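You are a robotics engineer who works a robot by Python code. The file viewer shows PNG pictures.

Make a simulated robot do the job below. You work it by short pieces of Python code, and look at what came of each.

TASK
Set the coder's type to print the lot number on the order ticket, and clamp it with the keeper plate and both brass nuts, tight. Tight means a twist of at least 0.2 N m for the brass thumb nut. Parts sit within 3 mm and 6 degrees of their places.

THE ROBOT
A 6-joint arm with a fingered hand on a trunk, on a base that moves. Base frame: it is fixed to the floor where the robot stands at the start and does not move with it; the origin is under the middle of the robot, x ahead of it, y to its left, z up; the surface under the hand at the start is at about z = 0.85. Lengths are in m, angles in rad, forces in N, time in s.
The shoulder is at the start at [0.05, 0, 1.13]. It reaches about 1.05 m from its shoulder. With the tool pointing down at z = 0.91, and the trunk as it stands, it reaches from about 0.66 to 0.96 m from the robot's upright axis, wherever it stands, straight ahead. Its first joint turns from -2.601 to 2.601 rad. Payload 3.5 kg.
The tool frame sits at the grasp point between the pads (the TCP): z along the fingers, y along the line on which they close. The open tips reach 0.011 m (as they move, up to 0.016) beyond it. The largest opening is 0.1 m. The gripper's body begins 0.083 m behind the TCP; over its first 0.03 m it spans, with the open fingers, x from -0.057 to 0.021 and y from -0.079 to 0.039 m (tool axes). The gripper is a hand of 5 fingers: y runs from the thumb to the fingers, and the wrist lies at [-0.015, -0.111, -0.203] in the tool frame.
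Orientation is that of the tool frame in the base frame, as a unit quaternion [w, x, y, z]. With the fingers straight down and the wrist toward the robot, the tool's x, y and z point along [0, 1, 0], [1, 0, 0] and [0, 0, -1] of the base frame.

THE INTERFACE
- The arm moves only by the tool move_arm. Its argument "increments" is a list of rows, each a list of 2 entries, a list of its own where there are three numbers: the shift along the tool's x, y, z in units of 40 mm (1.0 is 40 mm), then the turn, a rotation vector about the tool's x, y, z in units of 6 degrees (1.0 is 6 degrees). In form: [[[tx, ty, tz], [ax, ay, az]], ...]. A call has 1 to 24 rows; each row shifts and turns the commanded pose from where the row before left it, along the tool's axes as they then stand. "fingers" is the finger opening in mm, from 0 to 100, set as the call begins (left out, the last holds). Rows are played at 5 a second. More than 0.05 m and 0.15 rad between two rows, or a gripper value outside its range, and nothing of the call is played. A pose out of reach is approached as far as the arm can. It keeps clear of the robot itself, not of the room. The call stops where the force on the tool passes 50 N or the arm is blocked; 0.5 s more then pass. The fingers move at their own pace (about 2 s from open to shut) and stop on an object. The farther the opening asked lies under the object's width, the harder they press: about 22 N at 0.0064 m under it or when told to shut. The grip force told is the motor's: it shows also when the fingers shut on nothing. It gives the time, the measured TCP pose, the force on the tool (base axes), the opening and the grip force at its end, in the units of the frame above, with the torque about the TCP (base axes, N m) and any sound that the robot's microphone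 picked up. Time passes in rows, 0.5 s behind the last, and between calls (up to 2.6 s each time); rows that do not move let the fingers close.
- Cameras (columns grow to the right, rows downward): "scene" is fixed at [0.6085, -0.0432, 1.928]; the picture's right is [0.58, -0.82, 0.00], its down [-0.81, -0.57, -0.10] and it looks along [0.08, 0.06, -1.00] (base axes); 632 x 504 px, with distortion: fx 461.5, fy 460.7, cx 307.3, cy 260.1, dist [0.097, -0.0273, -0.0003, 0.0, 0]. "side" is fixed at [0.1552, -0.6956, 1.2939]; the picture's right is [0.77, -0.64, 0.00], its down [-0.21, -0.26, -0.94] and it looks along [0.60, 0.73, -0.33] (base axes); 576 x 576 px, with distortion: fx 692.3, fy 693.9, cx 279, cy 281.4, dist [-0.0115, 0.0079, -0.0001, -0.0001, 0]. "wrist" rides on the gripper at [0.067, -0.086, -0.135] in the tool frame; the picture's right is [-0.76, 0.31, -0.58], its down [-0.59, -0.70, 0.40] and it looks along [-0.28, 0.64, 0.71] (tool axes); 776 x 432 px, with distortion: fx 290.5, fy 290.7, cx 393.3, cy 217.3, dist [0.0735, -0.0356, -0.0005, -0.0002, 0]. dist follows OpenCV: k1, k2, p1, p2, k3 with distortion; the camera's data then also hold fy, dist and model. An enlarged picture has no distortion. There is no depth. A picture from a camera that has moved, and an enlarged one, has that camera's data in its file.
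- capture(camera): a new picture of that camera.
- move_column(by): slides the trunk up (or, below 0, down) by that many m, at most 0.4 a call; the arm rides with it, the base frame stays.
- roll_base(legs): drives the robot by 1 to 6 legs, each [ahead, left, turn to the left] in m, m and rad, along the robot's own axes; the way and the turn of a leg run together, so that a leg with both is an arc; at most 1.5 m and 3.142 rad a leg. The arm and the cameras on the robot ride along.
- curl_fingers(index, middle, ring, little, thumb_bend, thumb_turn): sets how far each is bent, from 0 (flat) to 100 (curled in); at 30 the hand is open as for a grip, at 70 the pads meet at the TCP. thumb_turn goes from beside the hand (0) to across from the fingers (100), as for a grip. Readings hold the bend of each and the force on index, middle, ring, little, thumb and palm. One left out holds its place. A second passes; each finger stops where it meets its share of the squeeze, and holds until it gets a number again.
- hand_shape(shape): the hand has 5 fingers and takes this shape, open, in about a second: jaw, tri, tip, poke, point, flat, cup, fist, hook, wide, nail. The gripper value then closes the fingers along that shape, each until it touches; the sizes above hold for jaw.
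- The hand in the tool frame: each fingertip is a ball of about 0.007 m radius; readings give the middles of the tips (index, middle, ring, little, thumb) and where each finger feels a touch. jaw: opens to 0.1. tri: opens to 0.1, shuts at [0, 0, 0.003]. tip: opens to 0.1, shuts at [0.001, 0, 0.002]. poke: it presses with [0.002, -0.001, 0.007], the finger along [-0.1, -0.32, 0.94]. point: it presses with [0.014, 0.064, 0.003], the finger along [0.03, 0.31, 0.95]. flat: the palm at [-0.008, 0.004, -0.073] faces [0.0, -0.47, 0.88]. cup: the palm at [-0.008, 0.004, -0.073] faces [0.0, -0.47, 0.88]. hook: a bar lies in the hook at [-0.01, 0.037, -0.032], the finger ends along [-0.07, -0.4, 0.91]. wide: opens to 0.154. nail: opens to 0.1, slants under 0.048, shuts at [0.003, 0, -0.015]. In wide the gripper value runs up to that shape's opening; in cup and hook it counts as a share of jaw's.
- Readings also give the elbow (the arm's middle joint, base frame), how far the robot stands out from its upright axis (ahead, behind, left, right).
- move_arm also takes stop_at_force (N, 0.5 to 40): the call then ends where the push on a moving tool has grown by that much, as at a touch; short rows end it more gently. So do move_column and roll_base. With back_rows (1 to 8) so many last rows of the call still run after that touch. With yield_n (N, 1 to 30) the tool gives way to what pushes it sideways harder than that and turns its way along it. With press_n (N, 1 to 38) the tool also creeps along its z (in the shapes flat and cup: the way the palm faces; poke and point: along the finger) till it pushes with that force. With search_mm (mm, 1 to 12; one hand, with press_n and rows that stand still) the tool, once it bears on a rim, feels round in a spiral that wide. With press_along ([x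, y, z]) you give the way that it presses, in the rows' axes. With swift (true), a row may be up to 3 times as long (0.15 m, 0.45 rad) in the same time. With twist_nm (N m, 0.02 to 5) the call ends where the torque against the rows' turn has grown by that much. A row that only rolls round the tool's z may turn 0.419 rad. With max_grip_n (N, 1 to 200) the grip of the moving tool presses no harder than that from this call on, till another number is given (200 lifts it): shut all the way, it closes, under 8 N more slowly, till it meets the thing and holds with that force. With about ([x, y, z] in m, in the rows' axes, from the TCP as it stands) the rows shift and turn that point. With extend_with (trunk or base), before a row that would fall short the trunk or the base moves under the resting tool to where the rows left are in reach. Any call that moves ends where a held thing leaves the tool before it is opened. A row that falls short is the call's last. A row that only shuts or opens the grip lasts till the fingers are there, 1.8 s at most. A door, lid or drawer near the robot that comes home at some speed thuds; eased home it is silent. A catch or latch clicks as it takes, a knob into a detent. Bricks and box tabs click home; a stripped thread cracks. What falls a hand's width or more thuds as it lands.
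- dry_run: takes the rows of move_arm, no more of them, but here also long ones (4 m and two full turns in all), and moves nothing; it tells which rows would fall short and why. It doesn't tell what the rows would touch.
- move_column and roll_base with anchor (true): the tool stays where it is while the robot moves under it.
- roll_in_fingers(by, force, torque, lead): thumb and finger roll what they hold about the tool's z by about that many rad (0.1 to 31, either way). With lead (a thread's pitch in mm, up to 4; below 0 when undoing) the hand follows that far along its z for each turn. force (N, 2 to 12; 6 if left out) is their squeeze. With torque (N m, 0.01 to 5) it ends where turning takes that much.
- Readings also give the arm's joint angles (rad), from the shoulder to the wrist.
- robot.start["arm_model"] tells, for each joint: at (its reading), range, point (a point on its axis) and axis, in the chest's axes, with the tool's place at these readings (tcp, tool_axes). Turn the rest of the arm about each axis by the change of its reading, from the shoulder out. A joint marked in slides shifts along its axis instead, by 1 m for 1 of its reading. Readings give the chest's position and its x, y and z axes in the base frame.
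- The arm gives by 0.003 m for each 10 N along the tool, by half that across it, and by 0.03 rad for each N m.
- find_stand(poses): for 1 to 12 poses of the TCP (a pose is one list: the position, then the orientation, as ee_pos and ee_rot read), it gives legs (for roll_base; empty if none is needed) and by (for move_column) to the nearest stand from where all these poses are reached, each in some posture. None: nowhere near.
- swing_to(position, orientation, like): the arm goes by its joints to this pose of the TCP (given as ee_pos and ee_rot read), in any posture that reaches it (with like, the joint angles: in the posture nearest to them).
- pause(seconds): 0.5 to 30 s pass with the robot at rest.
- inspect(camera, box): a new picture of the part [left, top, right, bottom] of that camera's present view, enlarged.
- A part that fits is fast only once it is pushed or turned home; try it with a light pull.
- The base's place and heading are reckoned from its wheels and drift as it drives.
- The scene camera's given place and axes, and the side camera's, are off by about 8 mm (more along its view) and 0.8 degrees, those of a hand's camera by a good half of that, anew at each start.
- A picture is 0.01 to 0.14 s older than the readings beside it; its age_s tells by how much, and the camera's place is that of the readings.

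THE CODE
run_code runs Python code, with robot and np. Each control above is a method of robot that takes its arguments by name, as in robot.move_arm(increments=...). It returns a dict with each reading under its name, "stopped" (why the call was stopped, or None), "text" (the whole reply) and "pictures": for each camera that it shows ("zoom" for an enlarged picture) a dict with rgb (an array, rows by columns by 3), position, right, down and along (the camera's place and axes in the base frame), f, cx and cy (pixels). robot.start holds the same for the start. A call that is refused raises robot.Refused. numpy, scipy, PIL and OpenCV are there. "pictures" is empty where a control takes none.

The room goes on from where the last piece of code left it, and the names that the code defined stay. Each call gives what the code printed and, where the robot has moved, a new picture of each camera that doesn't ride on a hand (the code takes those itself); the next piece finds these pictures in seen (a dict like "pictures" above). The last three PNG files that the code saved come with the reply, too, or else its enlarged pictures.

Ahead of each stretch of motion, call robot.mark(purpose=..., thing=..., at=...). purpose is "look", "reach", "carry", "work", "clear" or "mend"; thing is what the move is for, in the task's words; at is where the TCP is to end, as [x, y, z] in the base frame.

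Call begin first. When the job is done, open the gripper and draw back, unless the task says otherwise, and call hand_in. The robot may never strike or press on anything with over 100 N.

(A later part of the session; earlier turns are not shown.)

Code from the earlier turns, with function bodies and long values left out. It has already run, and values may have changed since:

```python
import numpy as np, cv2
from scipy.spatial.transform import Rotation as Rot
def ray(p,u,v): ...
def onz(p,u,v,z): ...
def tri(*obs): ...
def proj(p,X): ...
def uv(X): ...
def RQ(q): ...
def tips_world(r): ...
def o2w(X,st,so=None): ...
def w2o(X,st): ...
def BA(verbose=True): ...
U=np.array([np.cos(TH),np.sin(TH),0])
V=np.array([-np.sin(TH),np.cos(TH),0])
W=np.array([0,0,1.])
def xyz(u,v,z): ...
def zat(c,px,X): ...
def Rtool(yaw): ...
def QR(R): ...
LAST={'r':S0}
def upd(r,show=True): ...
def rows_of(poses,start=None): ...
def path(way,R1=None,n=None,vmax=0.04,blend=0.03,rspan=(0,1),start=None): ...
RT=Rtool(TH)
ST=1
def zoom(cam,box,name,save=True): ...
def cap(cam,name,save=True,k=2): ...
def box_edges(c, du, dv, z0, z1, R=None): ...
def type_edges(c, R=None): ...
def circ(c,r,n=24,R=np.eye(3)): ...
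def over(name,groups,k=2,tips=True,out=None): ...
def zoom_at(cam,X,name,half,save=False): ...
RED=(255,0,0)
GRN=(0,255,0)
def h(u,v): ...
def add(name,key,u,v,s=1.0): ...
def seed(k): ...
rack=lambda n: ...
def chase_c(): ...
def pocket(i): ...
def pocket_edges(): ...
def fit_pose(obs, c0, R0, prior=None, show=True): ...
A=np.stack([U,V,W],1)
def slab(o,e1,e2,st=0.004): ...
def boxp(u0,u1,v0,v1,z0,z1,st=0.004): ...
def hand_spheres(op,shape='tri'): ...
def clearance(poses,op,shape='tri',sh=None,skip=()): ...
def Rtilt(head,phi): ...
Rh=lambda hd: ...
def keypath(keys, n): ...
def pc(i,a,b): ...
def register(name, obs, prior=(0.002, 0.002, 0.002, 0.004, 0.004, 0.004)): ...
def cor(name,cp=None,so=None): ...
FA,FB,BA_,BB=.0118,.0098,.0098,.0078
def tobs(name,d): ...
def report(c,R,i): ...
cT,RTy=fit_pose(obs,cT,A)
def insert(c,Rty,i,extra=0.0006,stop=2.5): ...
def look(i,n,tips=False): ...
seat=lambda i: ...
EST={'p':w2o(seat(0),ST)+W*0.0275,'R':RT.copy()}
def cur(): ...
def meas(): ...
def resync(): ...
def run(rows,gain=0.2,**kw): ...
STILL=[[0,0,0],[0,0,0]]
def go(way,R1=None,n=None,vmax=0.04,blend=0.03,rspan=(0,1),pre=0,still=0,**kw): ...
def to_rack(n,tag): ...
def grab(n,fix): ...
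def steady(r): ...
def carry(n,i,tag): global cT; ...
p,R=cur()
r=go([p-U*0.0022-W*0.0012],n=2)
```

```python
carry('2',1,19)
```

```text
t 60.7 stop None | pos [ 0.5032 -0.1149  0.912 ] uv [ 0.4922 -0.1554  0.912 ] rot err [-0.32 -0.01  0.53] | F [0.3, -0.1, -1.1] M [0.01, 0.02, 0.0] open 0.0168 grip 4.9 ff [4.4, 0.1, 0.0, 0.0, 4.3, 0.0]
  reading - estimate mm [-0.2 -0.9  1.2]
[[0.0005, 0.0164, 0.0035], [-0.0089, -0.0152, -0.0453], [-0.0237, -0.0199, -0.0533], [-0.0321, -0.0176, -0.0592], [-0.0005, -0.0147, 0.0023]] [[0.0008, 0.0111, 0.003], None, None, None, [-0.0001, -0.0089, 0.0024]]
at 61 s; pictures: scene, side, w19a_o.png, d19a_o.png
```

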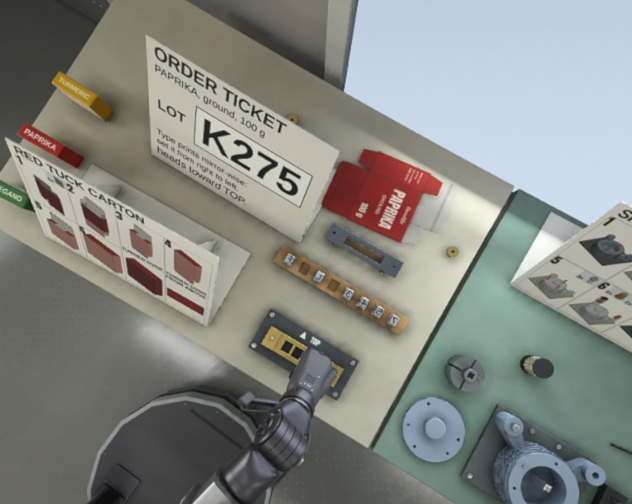

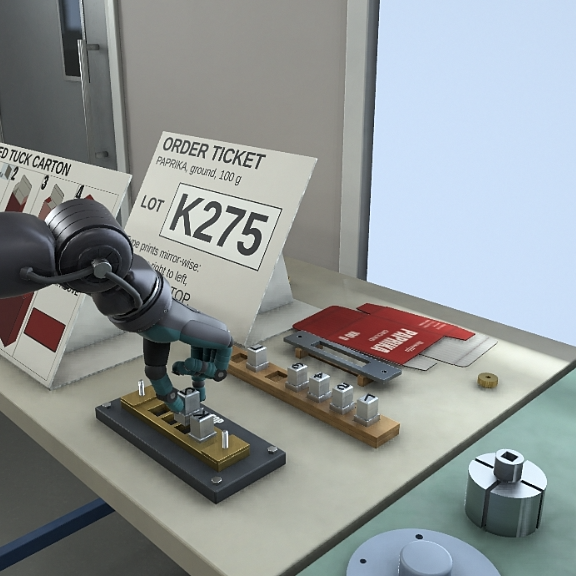

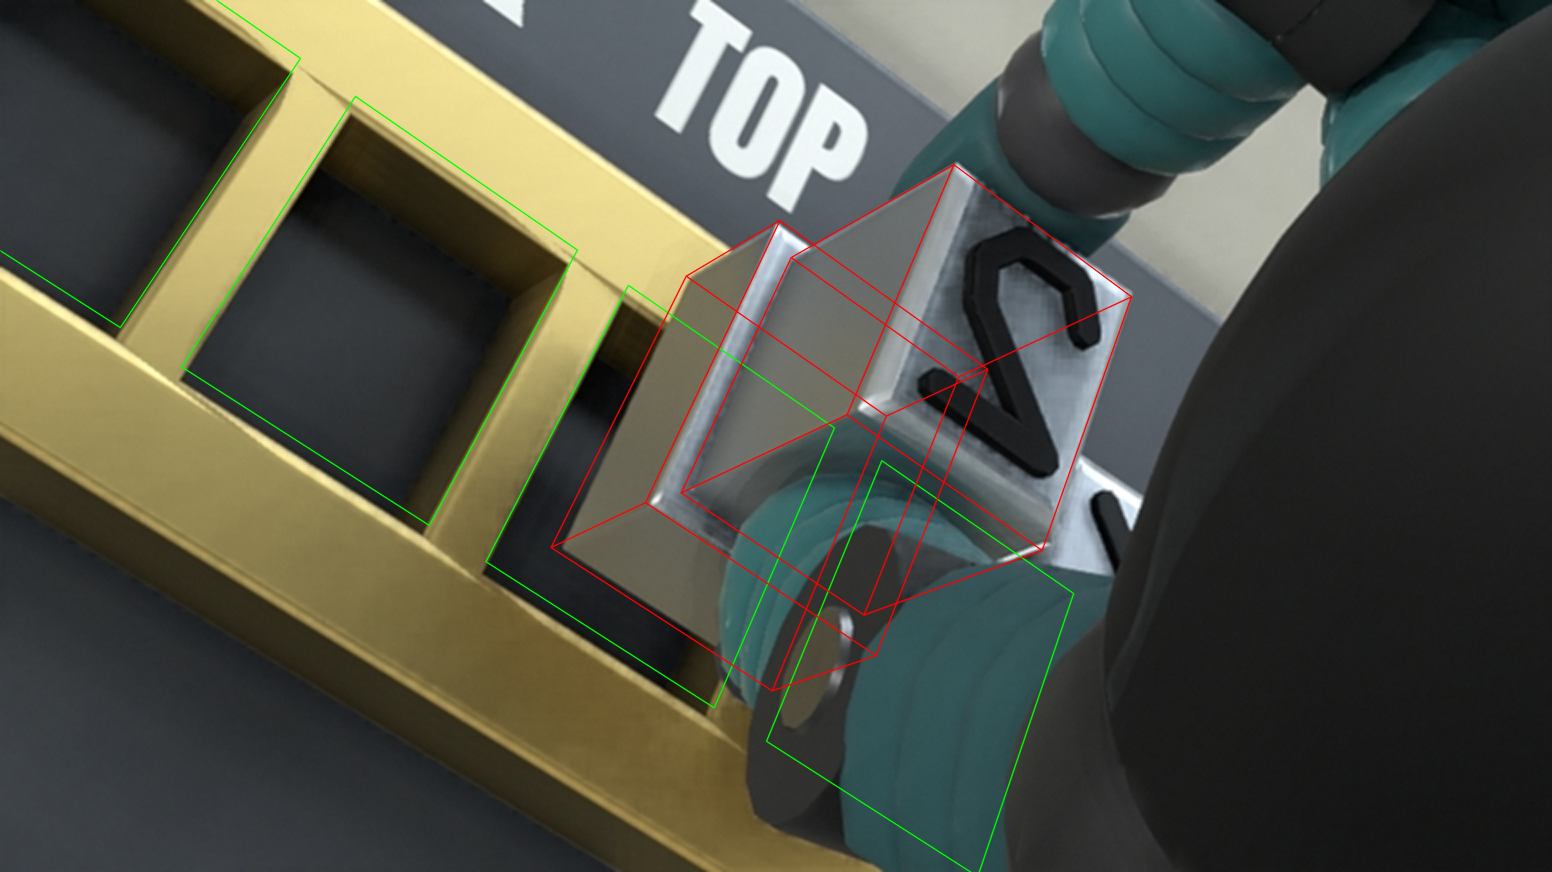

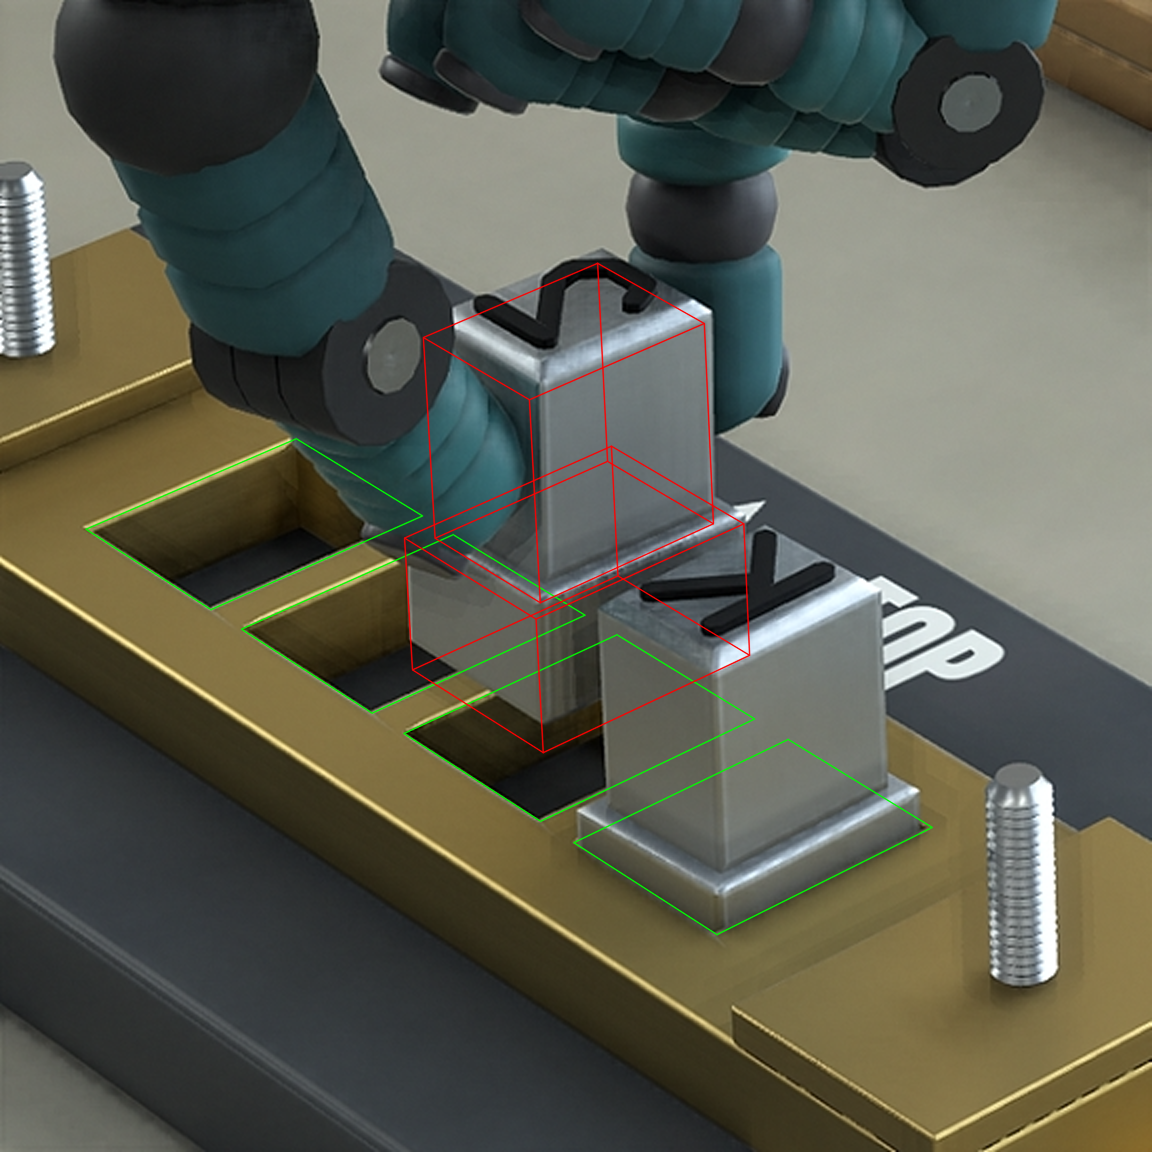

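```python
FAb,FBb=.0117,.0097
def tobs(name,d):
    L={'b':(FAb,FBb,0.0005),'s':(FA,FB,.0138),'t':(BA_,BB,.0347)};o=[]
    for k,px in d.items():
        a,b,z=L[k[0]];o.append((name,(a*(1 if k[1]=='f' else -1),b*(1 if k[2]=='l' else -1),z),*h(*px)))
    return o
register('w19a',[(pc(2,1,1),*h(352,113)),(pc(2,1,-1),*h(569,260)),(pc(2,-1,1),*h(182,379)),(pc(2,-1,-1),*h(425,537)),(pc(3,1,-1),*h(294,71)),(pc(3,-1,-1),*h(115,337)),(pc(1,1,1),*h(622,300)),(pc(1,-1,1),*h(483,573))])
register('d19a',[(pc(1,-1,1),*h(405,735)),(pc(1,-1,-1),*h(540,821)),(pc(2,-1,1),*h(244,630)),(pc(2,-1,-1),*h(372,712)),(pc(3,-1,1),*h(88,530)),(pc(3,-1,-1),*h(212,609)),(pc(0,-1,-1),*h(717,934)),(pc(0,1,-1),*h(930,828))],prior=(.001,)*6)
obs=tobs('w19a',dict(bnl=(562,549),sfl=(780,221),snl=(648,502),tfl=(956,161),tnl=(855,409),tfr=(1132,294),tnr=(1049,546)))+tobs('d19a',dict(bnl=(408,638),bnr=(544,726),snr=(539,603),tnr=(540,378),tfr=(712,312)))
cT,RTy=fit_pose(obs,cT,A);report(cT,RTy,1)
g=[(pocket_edges(),GRN),(type_edges(cT,RTy),RED)]
over('w19a',g,tips=False);over('d19a',g,tips=False)
```

```text
w19a fix [ 0.0001  0.0006  0.0017 -0.0001 -0.0034  0.0002] res [-0.5 -1.6  1.3  1.1 -1.7  0.2 -0.2 -0.3  1.2  0.6  1.2  1.7  0.1 -1.5 -1.1 -0.3]
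d19a fix [-0.0003 -0.0004  0.0004  0.0001 -0.      0.0004] res [-0.3 -0.7  0.5  0.2 -0.9 -0.3  0.3  0.6 -0.6 -0.3 -0.1  0.4  0.   0.3  1.1 -0.2]
res [-0.6 -1.7 -1.   1.4  2.9 -0.5  0.9  2.5  3.2  0.3 -1.8 -0.5 -0.1 -3.2  2.2  3.2 -1.3  0.1 -0.3 -1.5 -1.1  1.8 -2.3 -0.8]
foot minus pocket rim (u,v,z) mm [-0.12 -0.38  9.01] turn about u,v,z deg [0.97 1.22 0.72]
at 61 s; pictures: w19a_o.png, d19a_o.png
```

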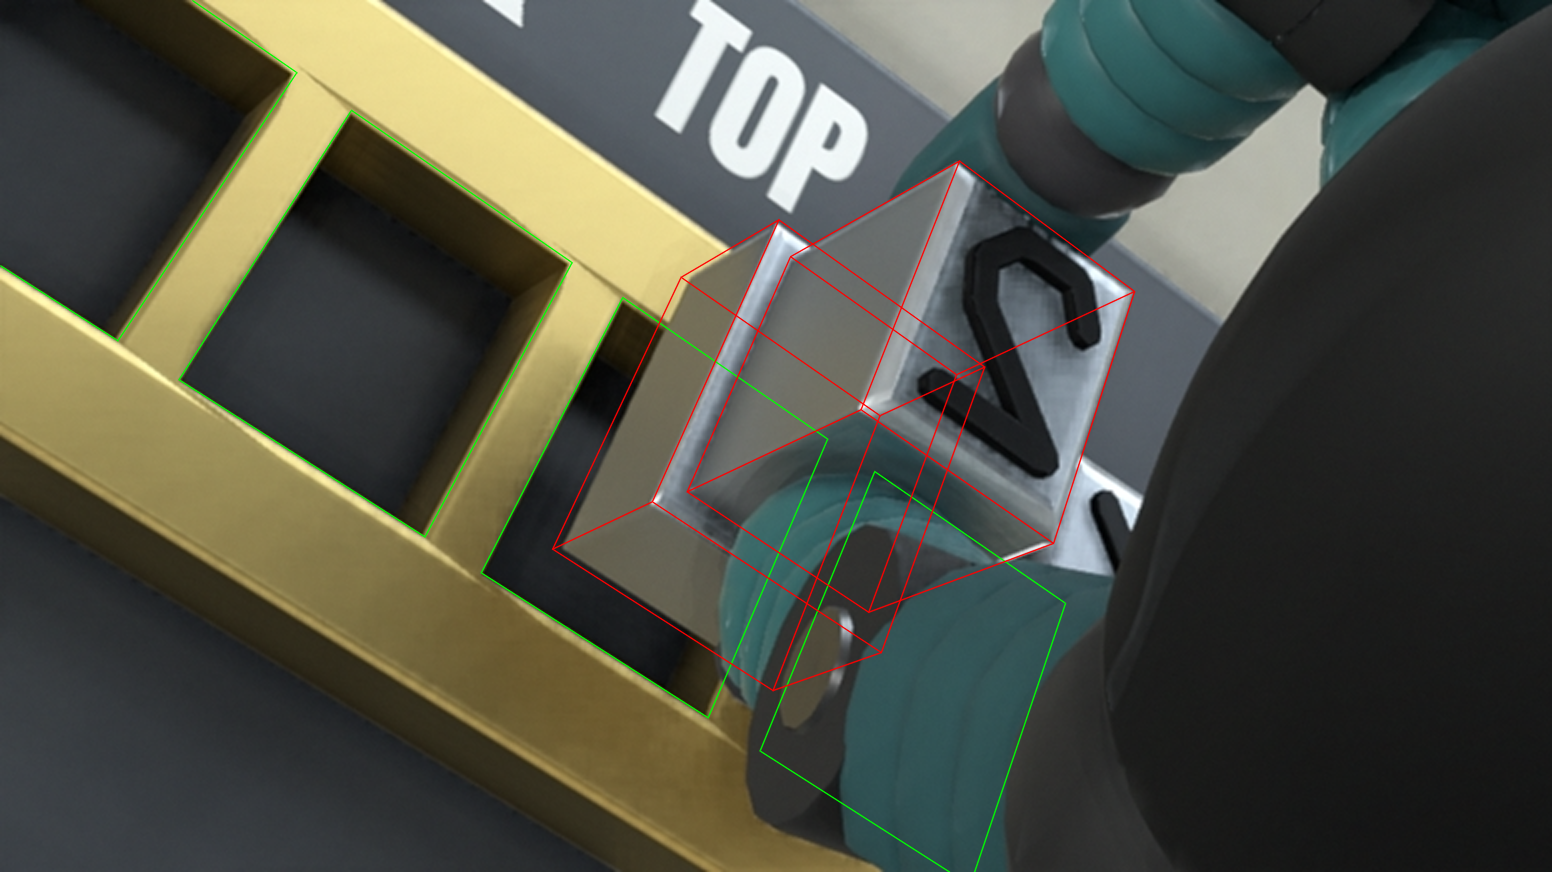

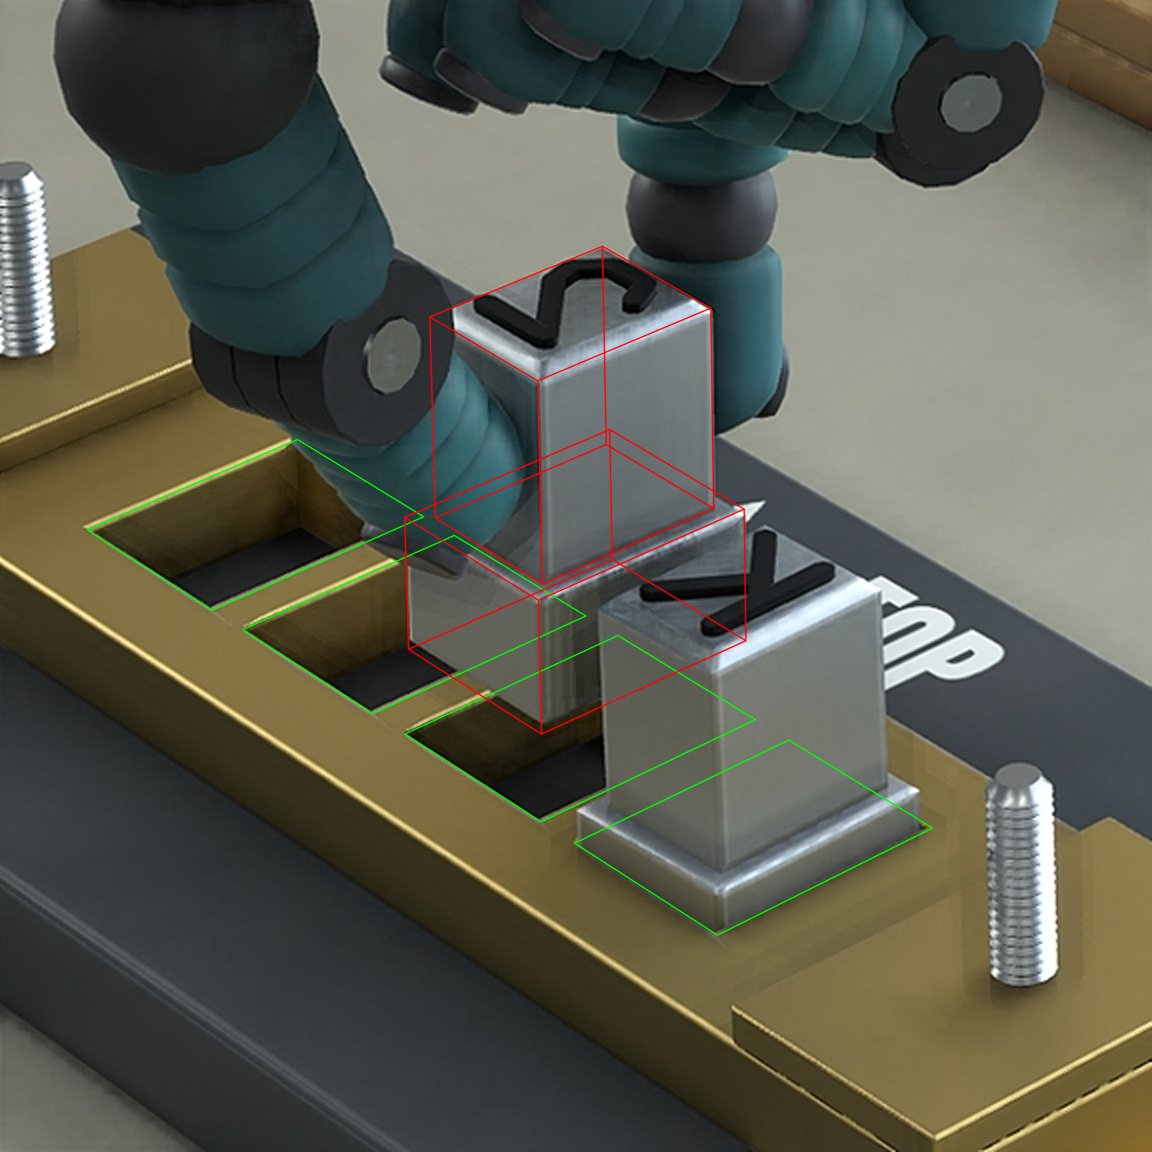

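```python
def insert(c,Rty,i,extra=0.0004,stop=2.5):
    p,R=cur();e=c-pocket(i);dz=e[2]+0.0098+extra;z0=meas()[0][2]
    Rc=Rot.from_rotvec(0.8*Rot.from_matrix(A@Rty.T).as_rotvec()).as_matrix();co=p+R[:,2]*0.0265
    lat=-e*np.array([1,1,0]);p1=co+lat+Rc@(p-co);R1=Rc@R
    zs=[min(0.0035,e[2]*0.4),max(e[2]-0.0012,0.003)]+list(np.linspace(max(e[2]-0.0012,0.003),dz,5)[1:])
    r=run(rows_of([(p1-W*z,R1) for z in zs]),stop_at_force=stop)
    print('went down',round(z0-r['ee_pos'][2],4),'of',round(dz,4),r.get('touch'));return r
r=insert(cT,RTy,1)
look(1,20)
over('d20a',[(pocket_edges(),GRN),(type_edges(seat(1)),RED)],tips=False)
```

```text
t 62.8 stop stopped in row 6: the force on the tool changed by as much as was asked; the commanded pose now lies on the row's line, as far along as the tool got | pos [ 0.5027 -0.1148  0.8944] uv [ 0.4917 -0.1553  0.8944] rot err [-0.93 -1.01 -0.36] | F [-0.2, -0.3, 0.7] M [0.01, -0.01, 0.02] open 0.0168 grip 4.9 ff [4.5, 0.1, 0.0, 0.0, 4.5, 0.1]
  (estimate reset)
went down 0.0176 of 0.0192 [[0.0016, 0.0111, 0.0024], None, None, None, [-0.0002, -0.0088, 0.0018]]
at 63 s; pictures: scene, side, d20a_o.png
```

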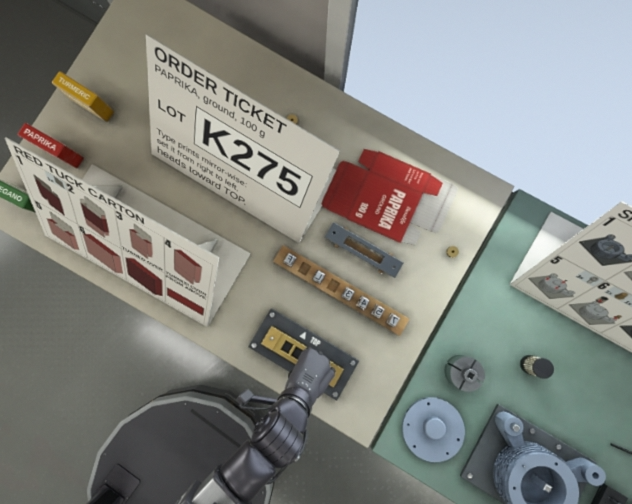

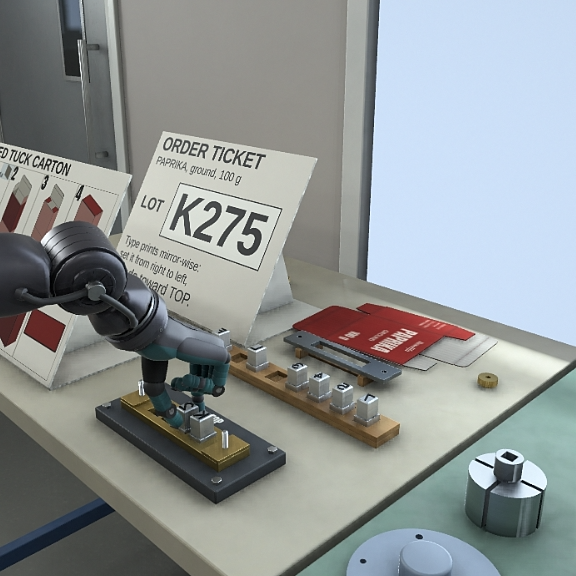

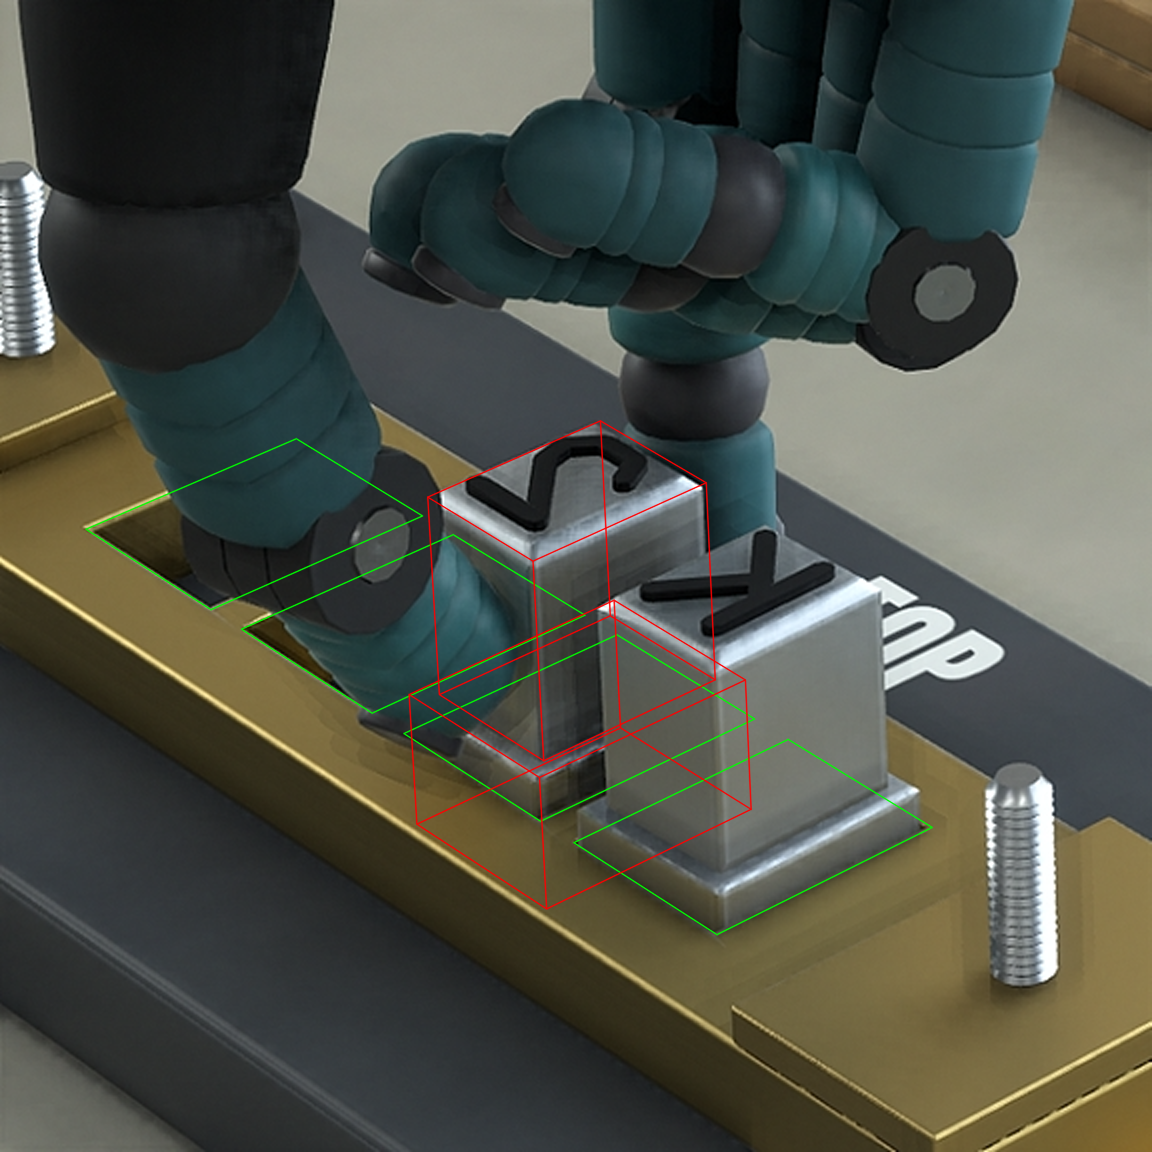

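```python
gp=to_rack('7',21)
```

```text
t 70.4 stop None | pos [ 0.6832 -0.2194  0.9099] uv [ 0.6631 -0.2742  0.9099] rot err [-0.01  0.16 -0.04] | F [0.3, 0.2, -0.4] M [-0.04, 0.03, 0.0] open 0.031 grip 0.0 ff [0.0, 0.0, 0.1, 0.0, 0.0, 0.0]
  reading - estimate mm [ 1.  -0.6 -1.4]
[[-0.0005, 0.0248, 0.0038], [-0.0085, -0.0113, -0.0317], [-0.0243, -0.0159, -0.0412], [-0.0327, -0.0156, -0.0485], [0.0006, -0.026, 0.0029]]
at 70 s; pictures: scene, side, w21a_o.png, d21a_o.png
```

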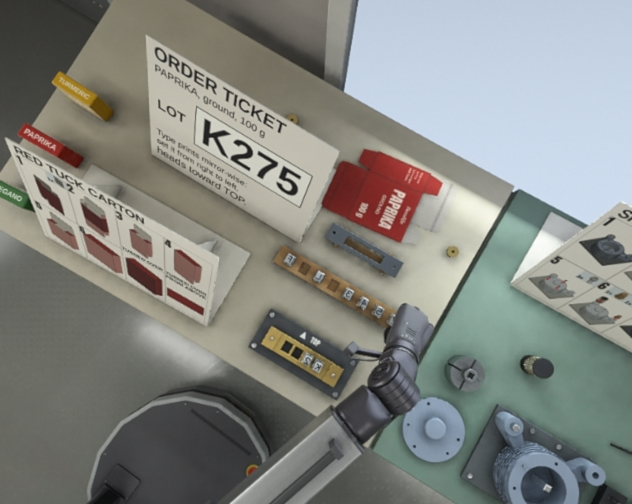

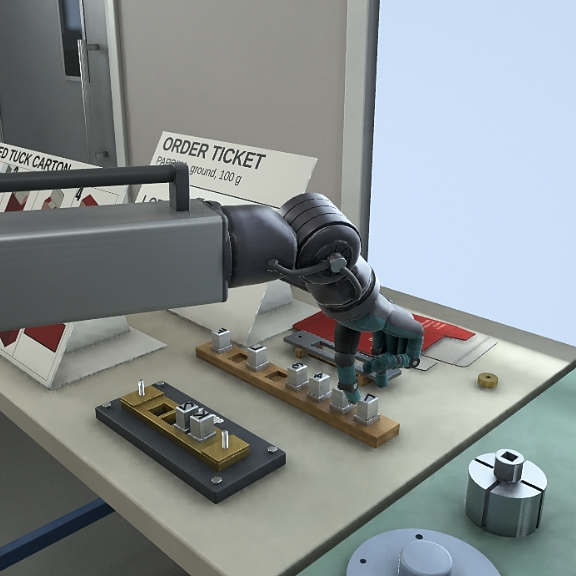

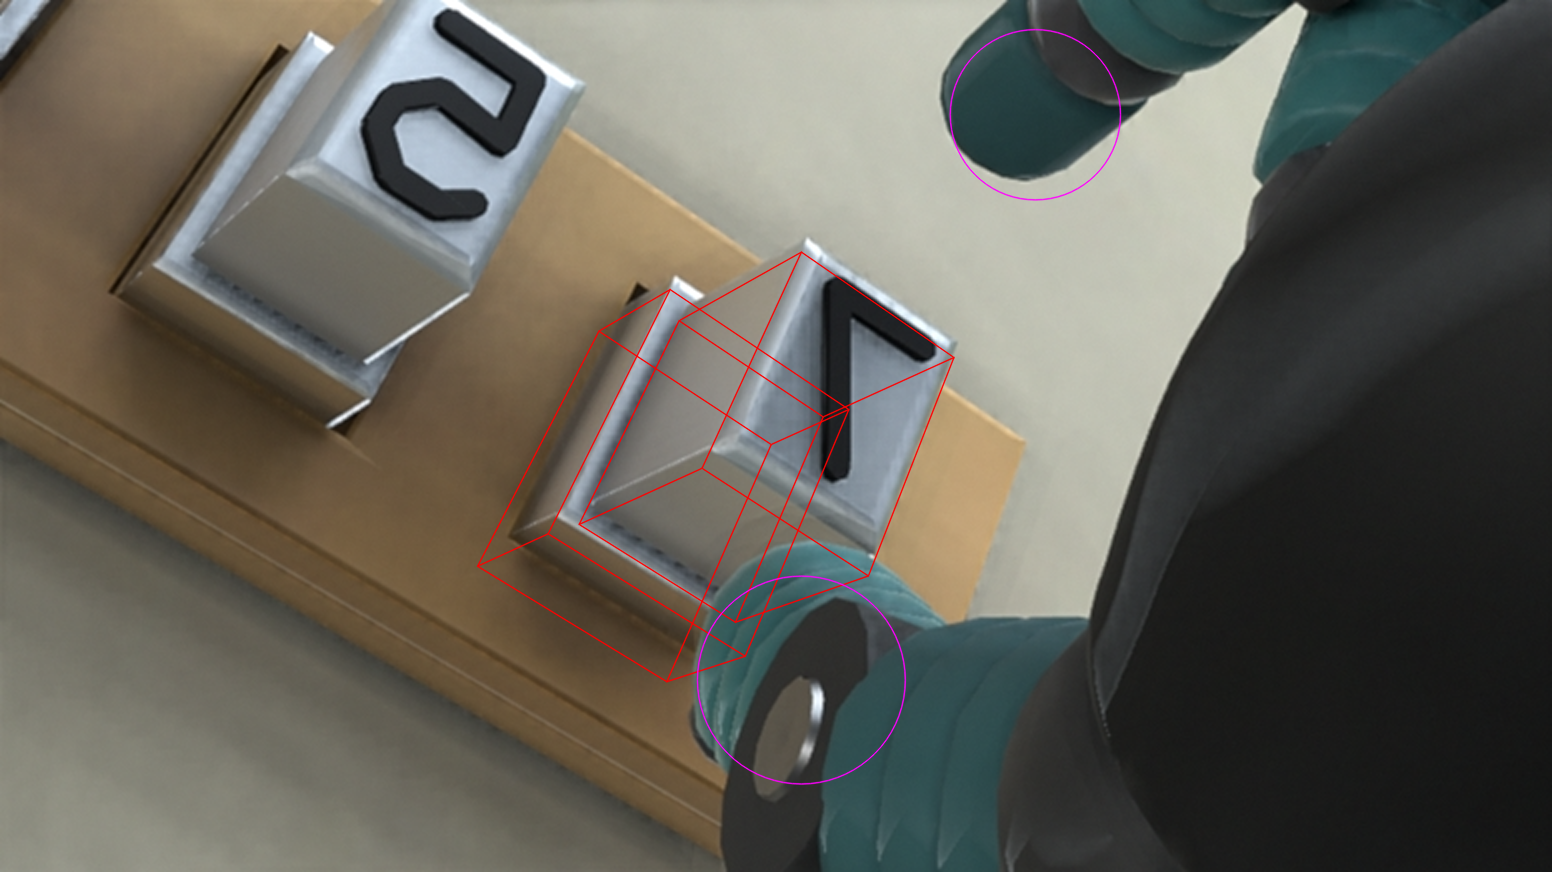

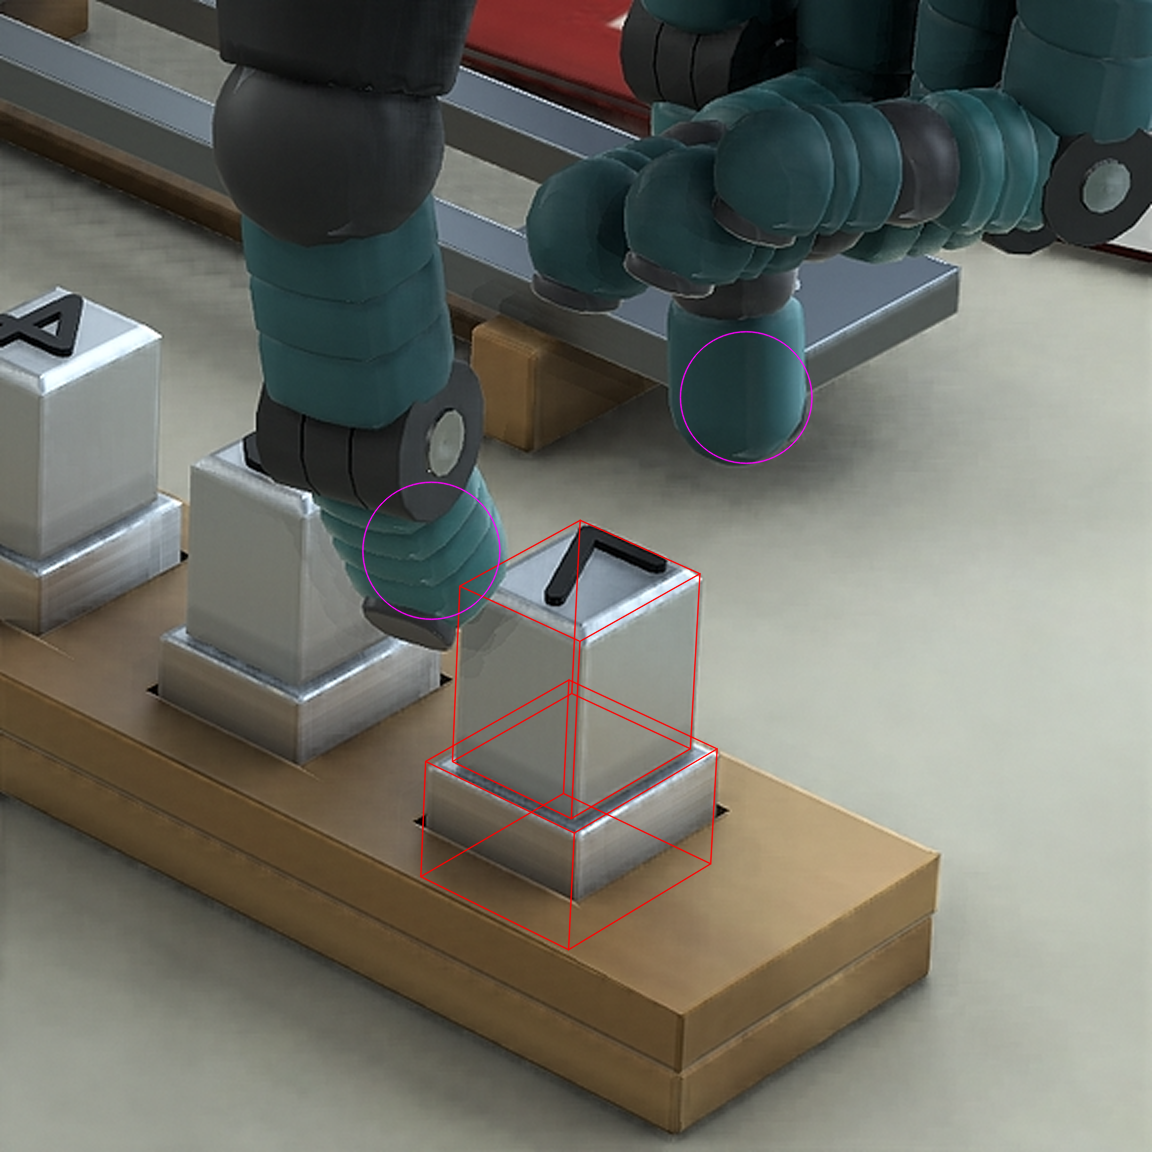

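```python
def grab(n,fix,du=-0.0015):
    pm,_=meas();EST['p']=pm+A@np.array(fix)/1000
    gp=w2o(rack(n),ST)+W*0.0275+U*du
    go([gp],RT,n=4)
    r=run([STILL]*2,fingers=0,max_grip_n=5)
    print(r['fingertips'],r.get('touch'));return r
r=grab('7',(-2.0,0,0))
zoom_at('side',rack('7')+W*.03,'d22a',48);over('d22a',[(type_edges(rack('7')),RED)],tips=False)
```

```text
t 71.7 stop None | pos [ 0.6817 -0.2179  0.8858] uv [ 0.6617 -0.2726  0.8858] rot err [-0.08  0.08 -0.2 ] | F [0.4, 1.2, -1.1] M [0.03, 0.0, 0.02] open 0.031 grip 0.1 ff [0.0, 0.1, 0.0, 0.1, 0.1, 0.0]
  reading - estimate mm [ 1.2  1.  -0.5]
t 73.4 stop None | pos [ 0.6817 -0.2179  0.8858] uv [ 0.6617 -0.2726  0.8858] rot err [-0.08  0.08 -0.2 ] | F [0.8, 1.2, 1.1] M [-0.01, -0.03, -0.01] open 0.0152 grip 4.6 ff [5.3, 0.1, 0.0, 0.0, 5.0, 0.0]
  reading - estimate mm [ 0.9  0.8 -0.4]
[[0.0011, 0.0148, 0.0027], [-0.0079, -0.0149, -0.0402], [-0.0239, -0.0181, -0.0465], [-0.0317, -0.0183, -0.0563], [0.0004, -0.0167, 0.0036]] [[0.0014, 0.0105, 0.0034], None, None, None, [0.0004, -0.0098, 0.0022]]
at 73 s; pictures: scene, side, d22a_o.png
```

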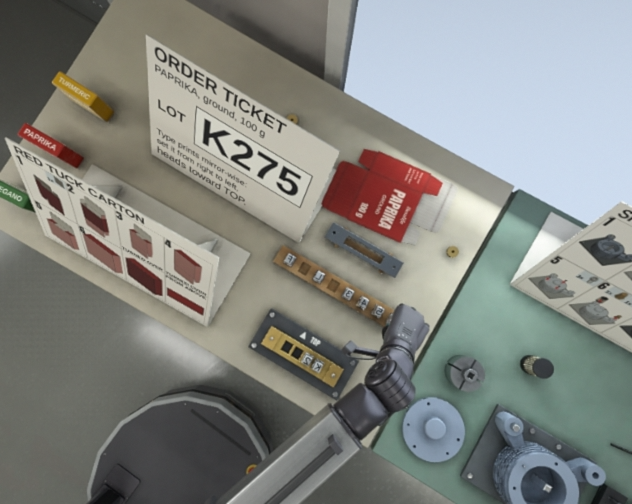

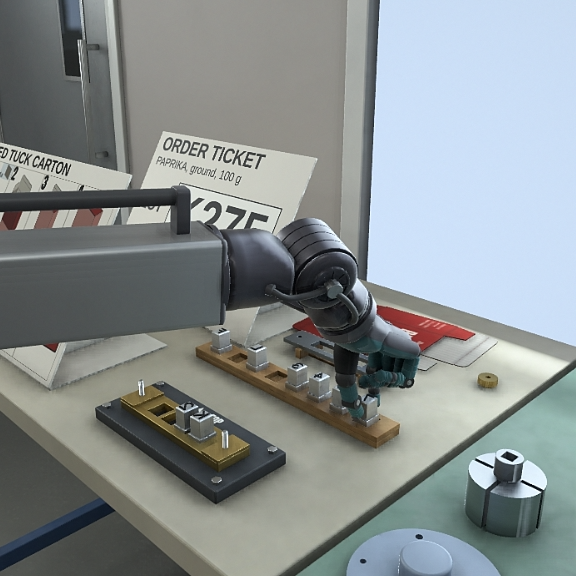

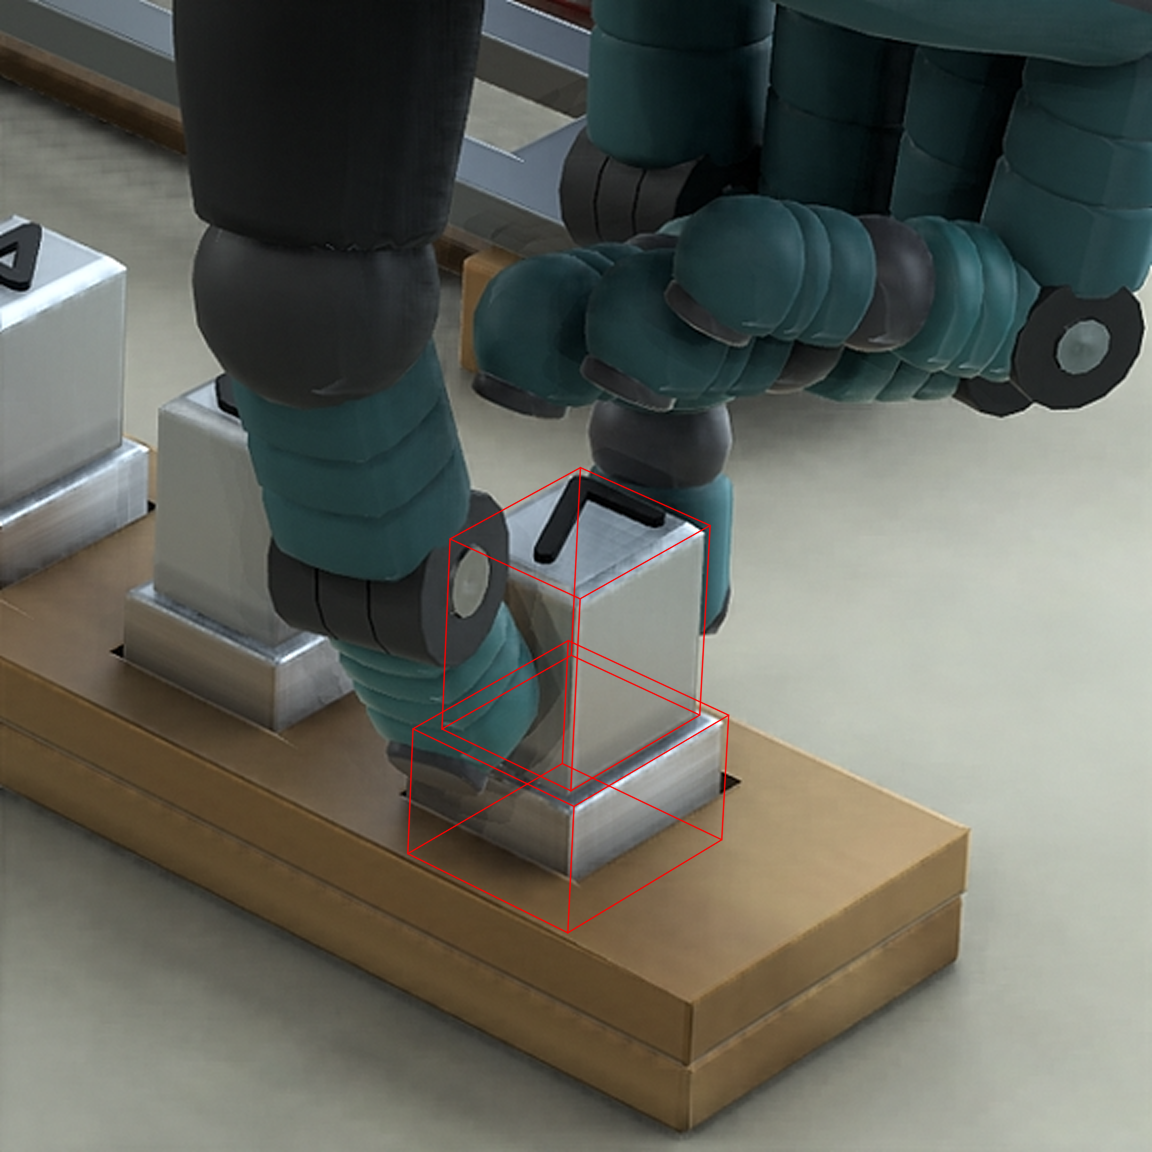

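```python
def carry(n,i,tag):
    global cT
    tgt=w2o(seat(i),ST)+W*0.0272;hov=tgt+W*0.015;p,R=cur()
    robot.mark(purpose='carry',thing='type '+n,at=list(map(float,tgt)))
    r=go([p+W*0.05,hov+W*0.03+U*0.055-V*0.008,hov+W*0.028,hov],RT,n=16,blend=0.03)
    print(r['fingertips'],r.get('touch'))
    look(i,tag);p,R=meas();cT=o2w(p+R[:,2]*0.027,ST)
    g=[(pocket_edges(),GRN),(type_edges(cT),RED)]
    over(f'w{tag}a',g,tips=False);over(f'd{tag}a',g,tips=False)
carry('7',2,23)
```

```text
t 77.1 stop None | pos [ 0.5016 -0.0874  0.9085] uv [ 0.4928 -0.1279  0.9085] rot err [-0.08  0.08  0.12] | F [-0.1, 0.7, -0.7] M [-0.05, 0.03, 0.01] open 0.0147 grip 5.2 ff [4.9, 0.0, 0.0, 0.0, 5.0, 0.0]
  reading - estimate mm [ 0.5  0.6 -1. ]
[[0.0011, 0.0148, 0.0027], [-0.0081, -0.015, -0.045], [-0.0228, -0.0194, -0.0524], [-0.0316, -0.0187, -0.0611], [0.0004, -0.0167, 0.0036]] [[0.0008, 0.0103, 0.0033], None, None, None, [0.0004, -0.0106, 0.0037]]
at 77 s; pictures: scene, side, w23a_o.png, d23a_o.png
```

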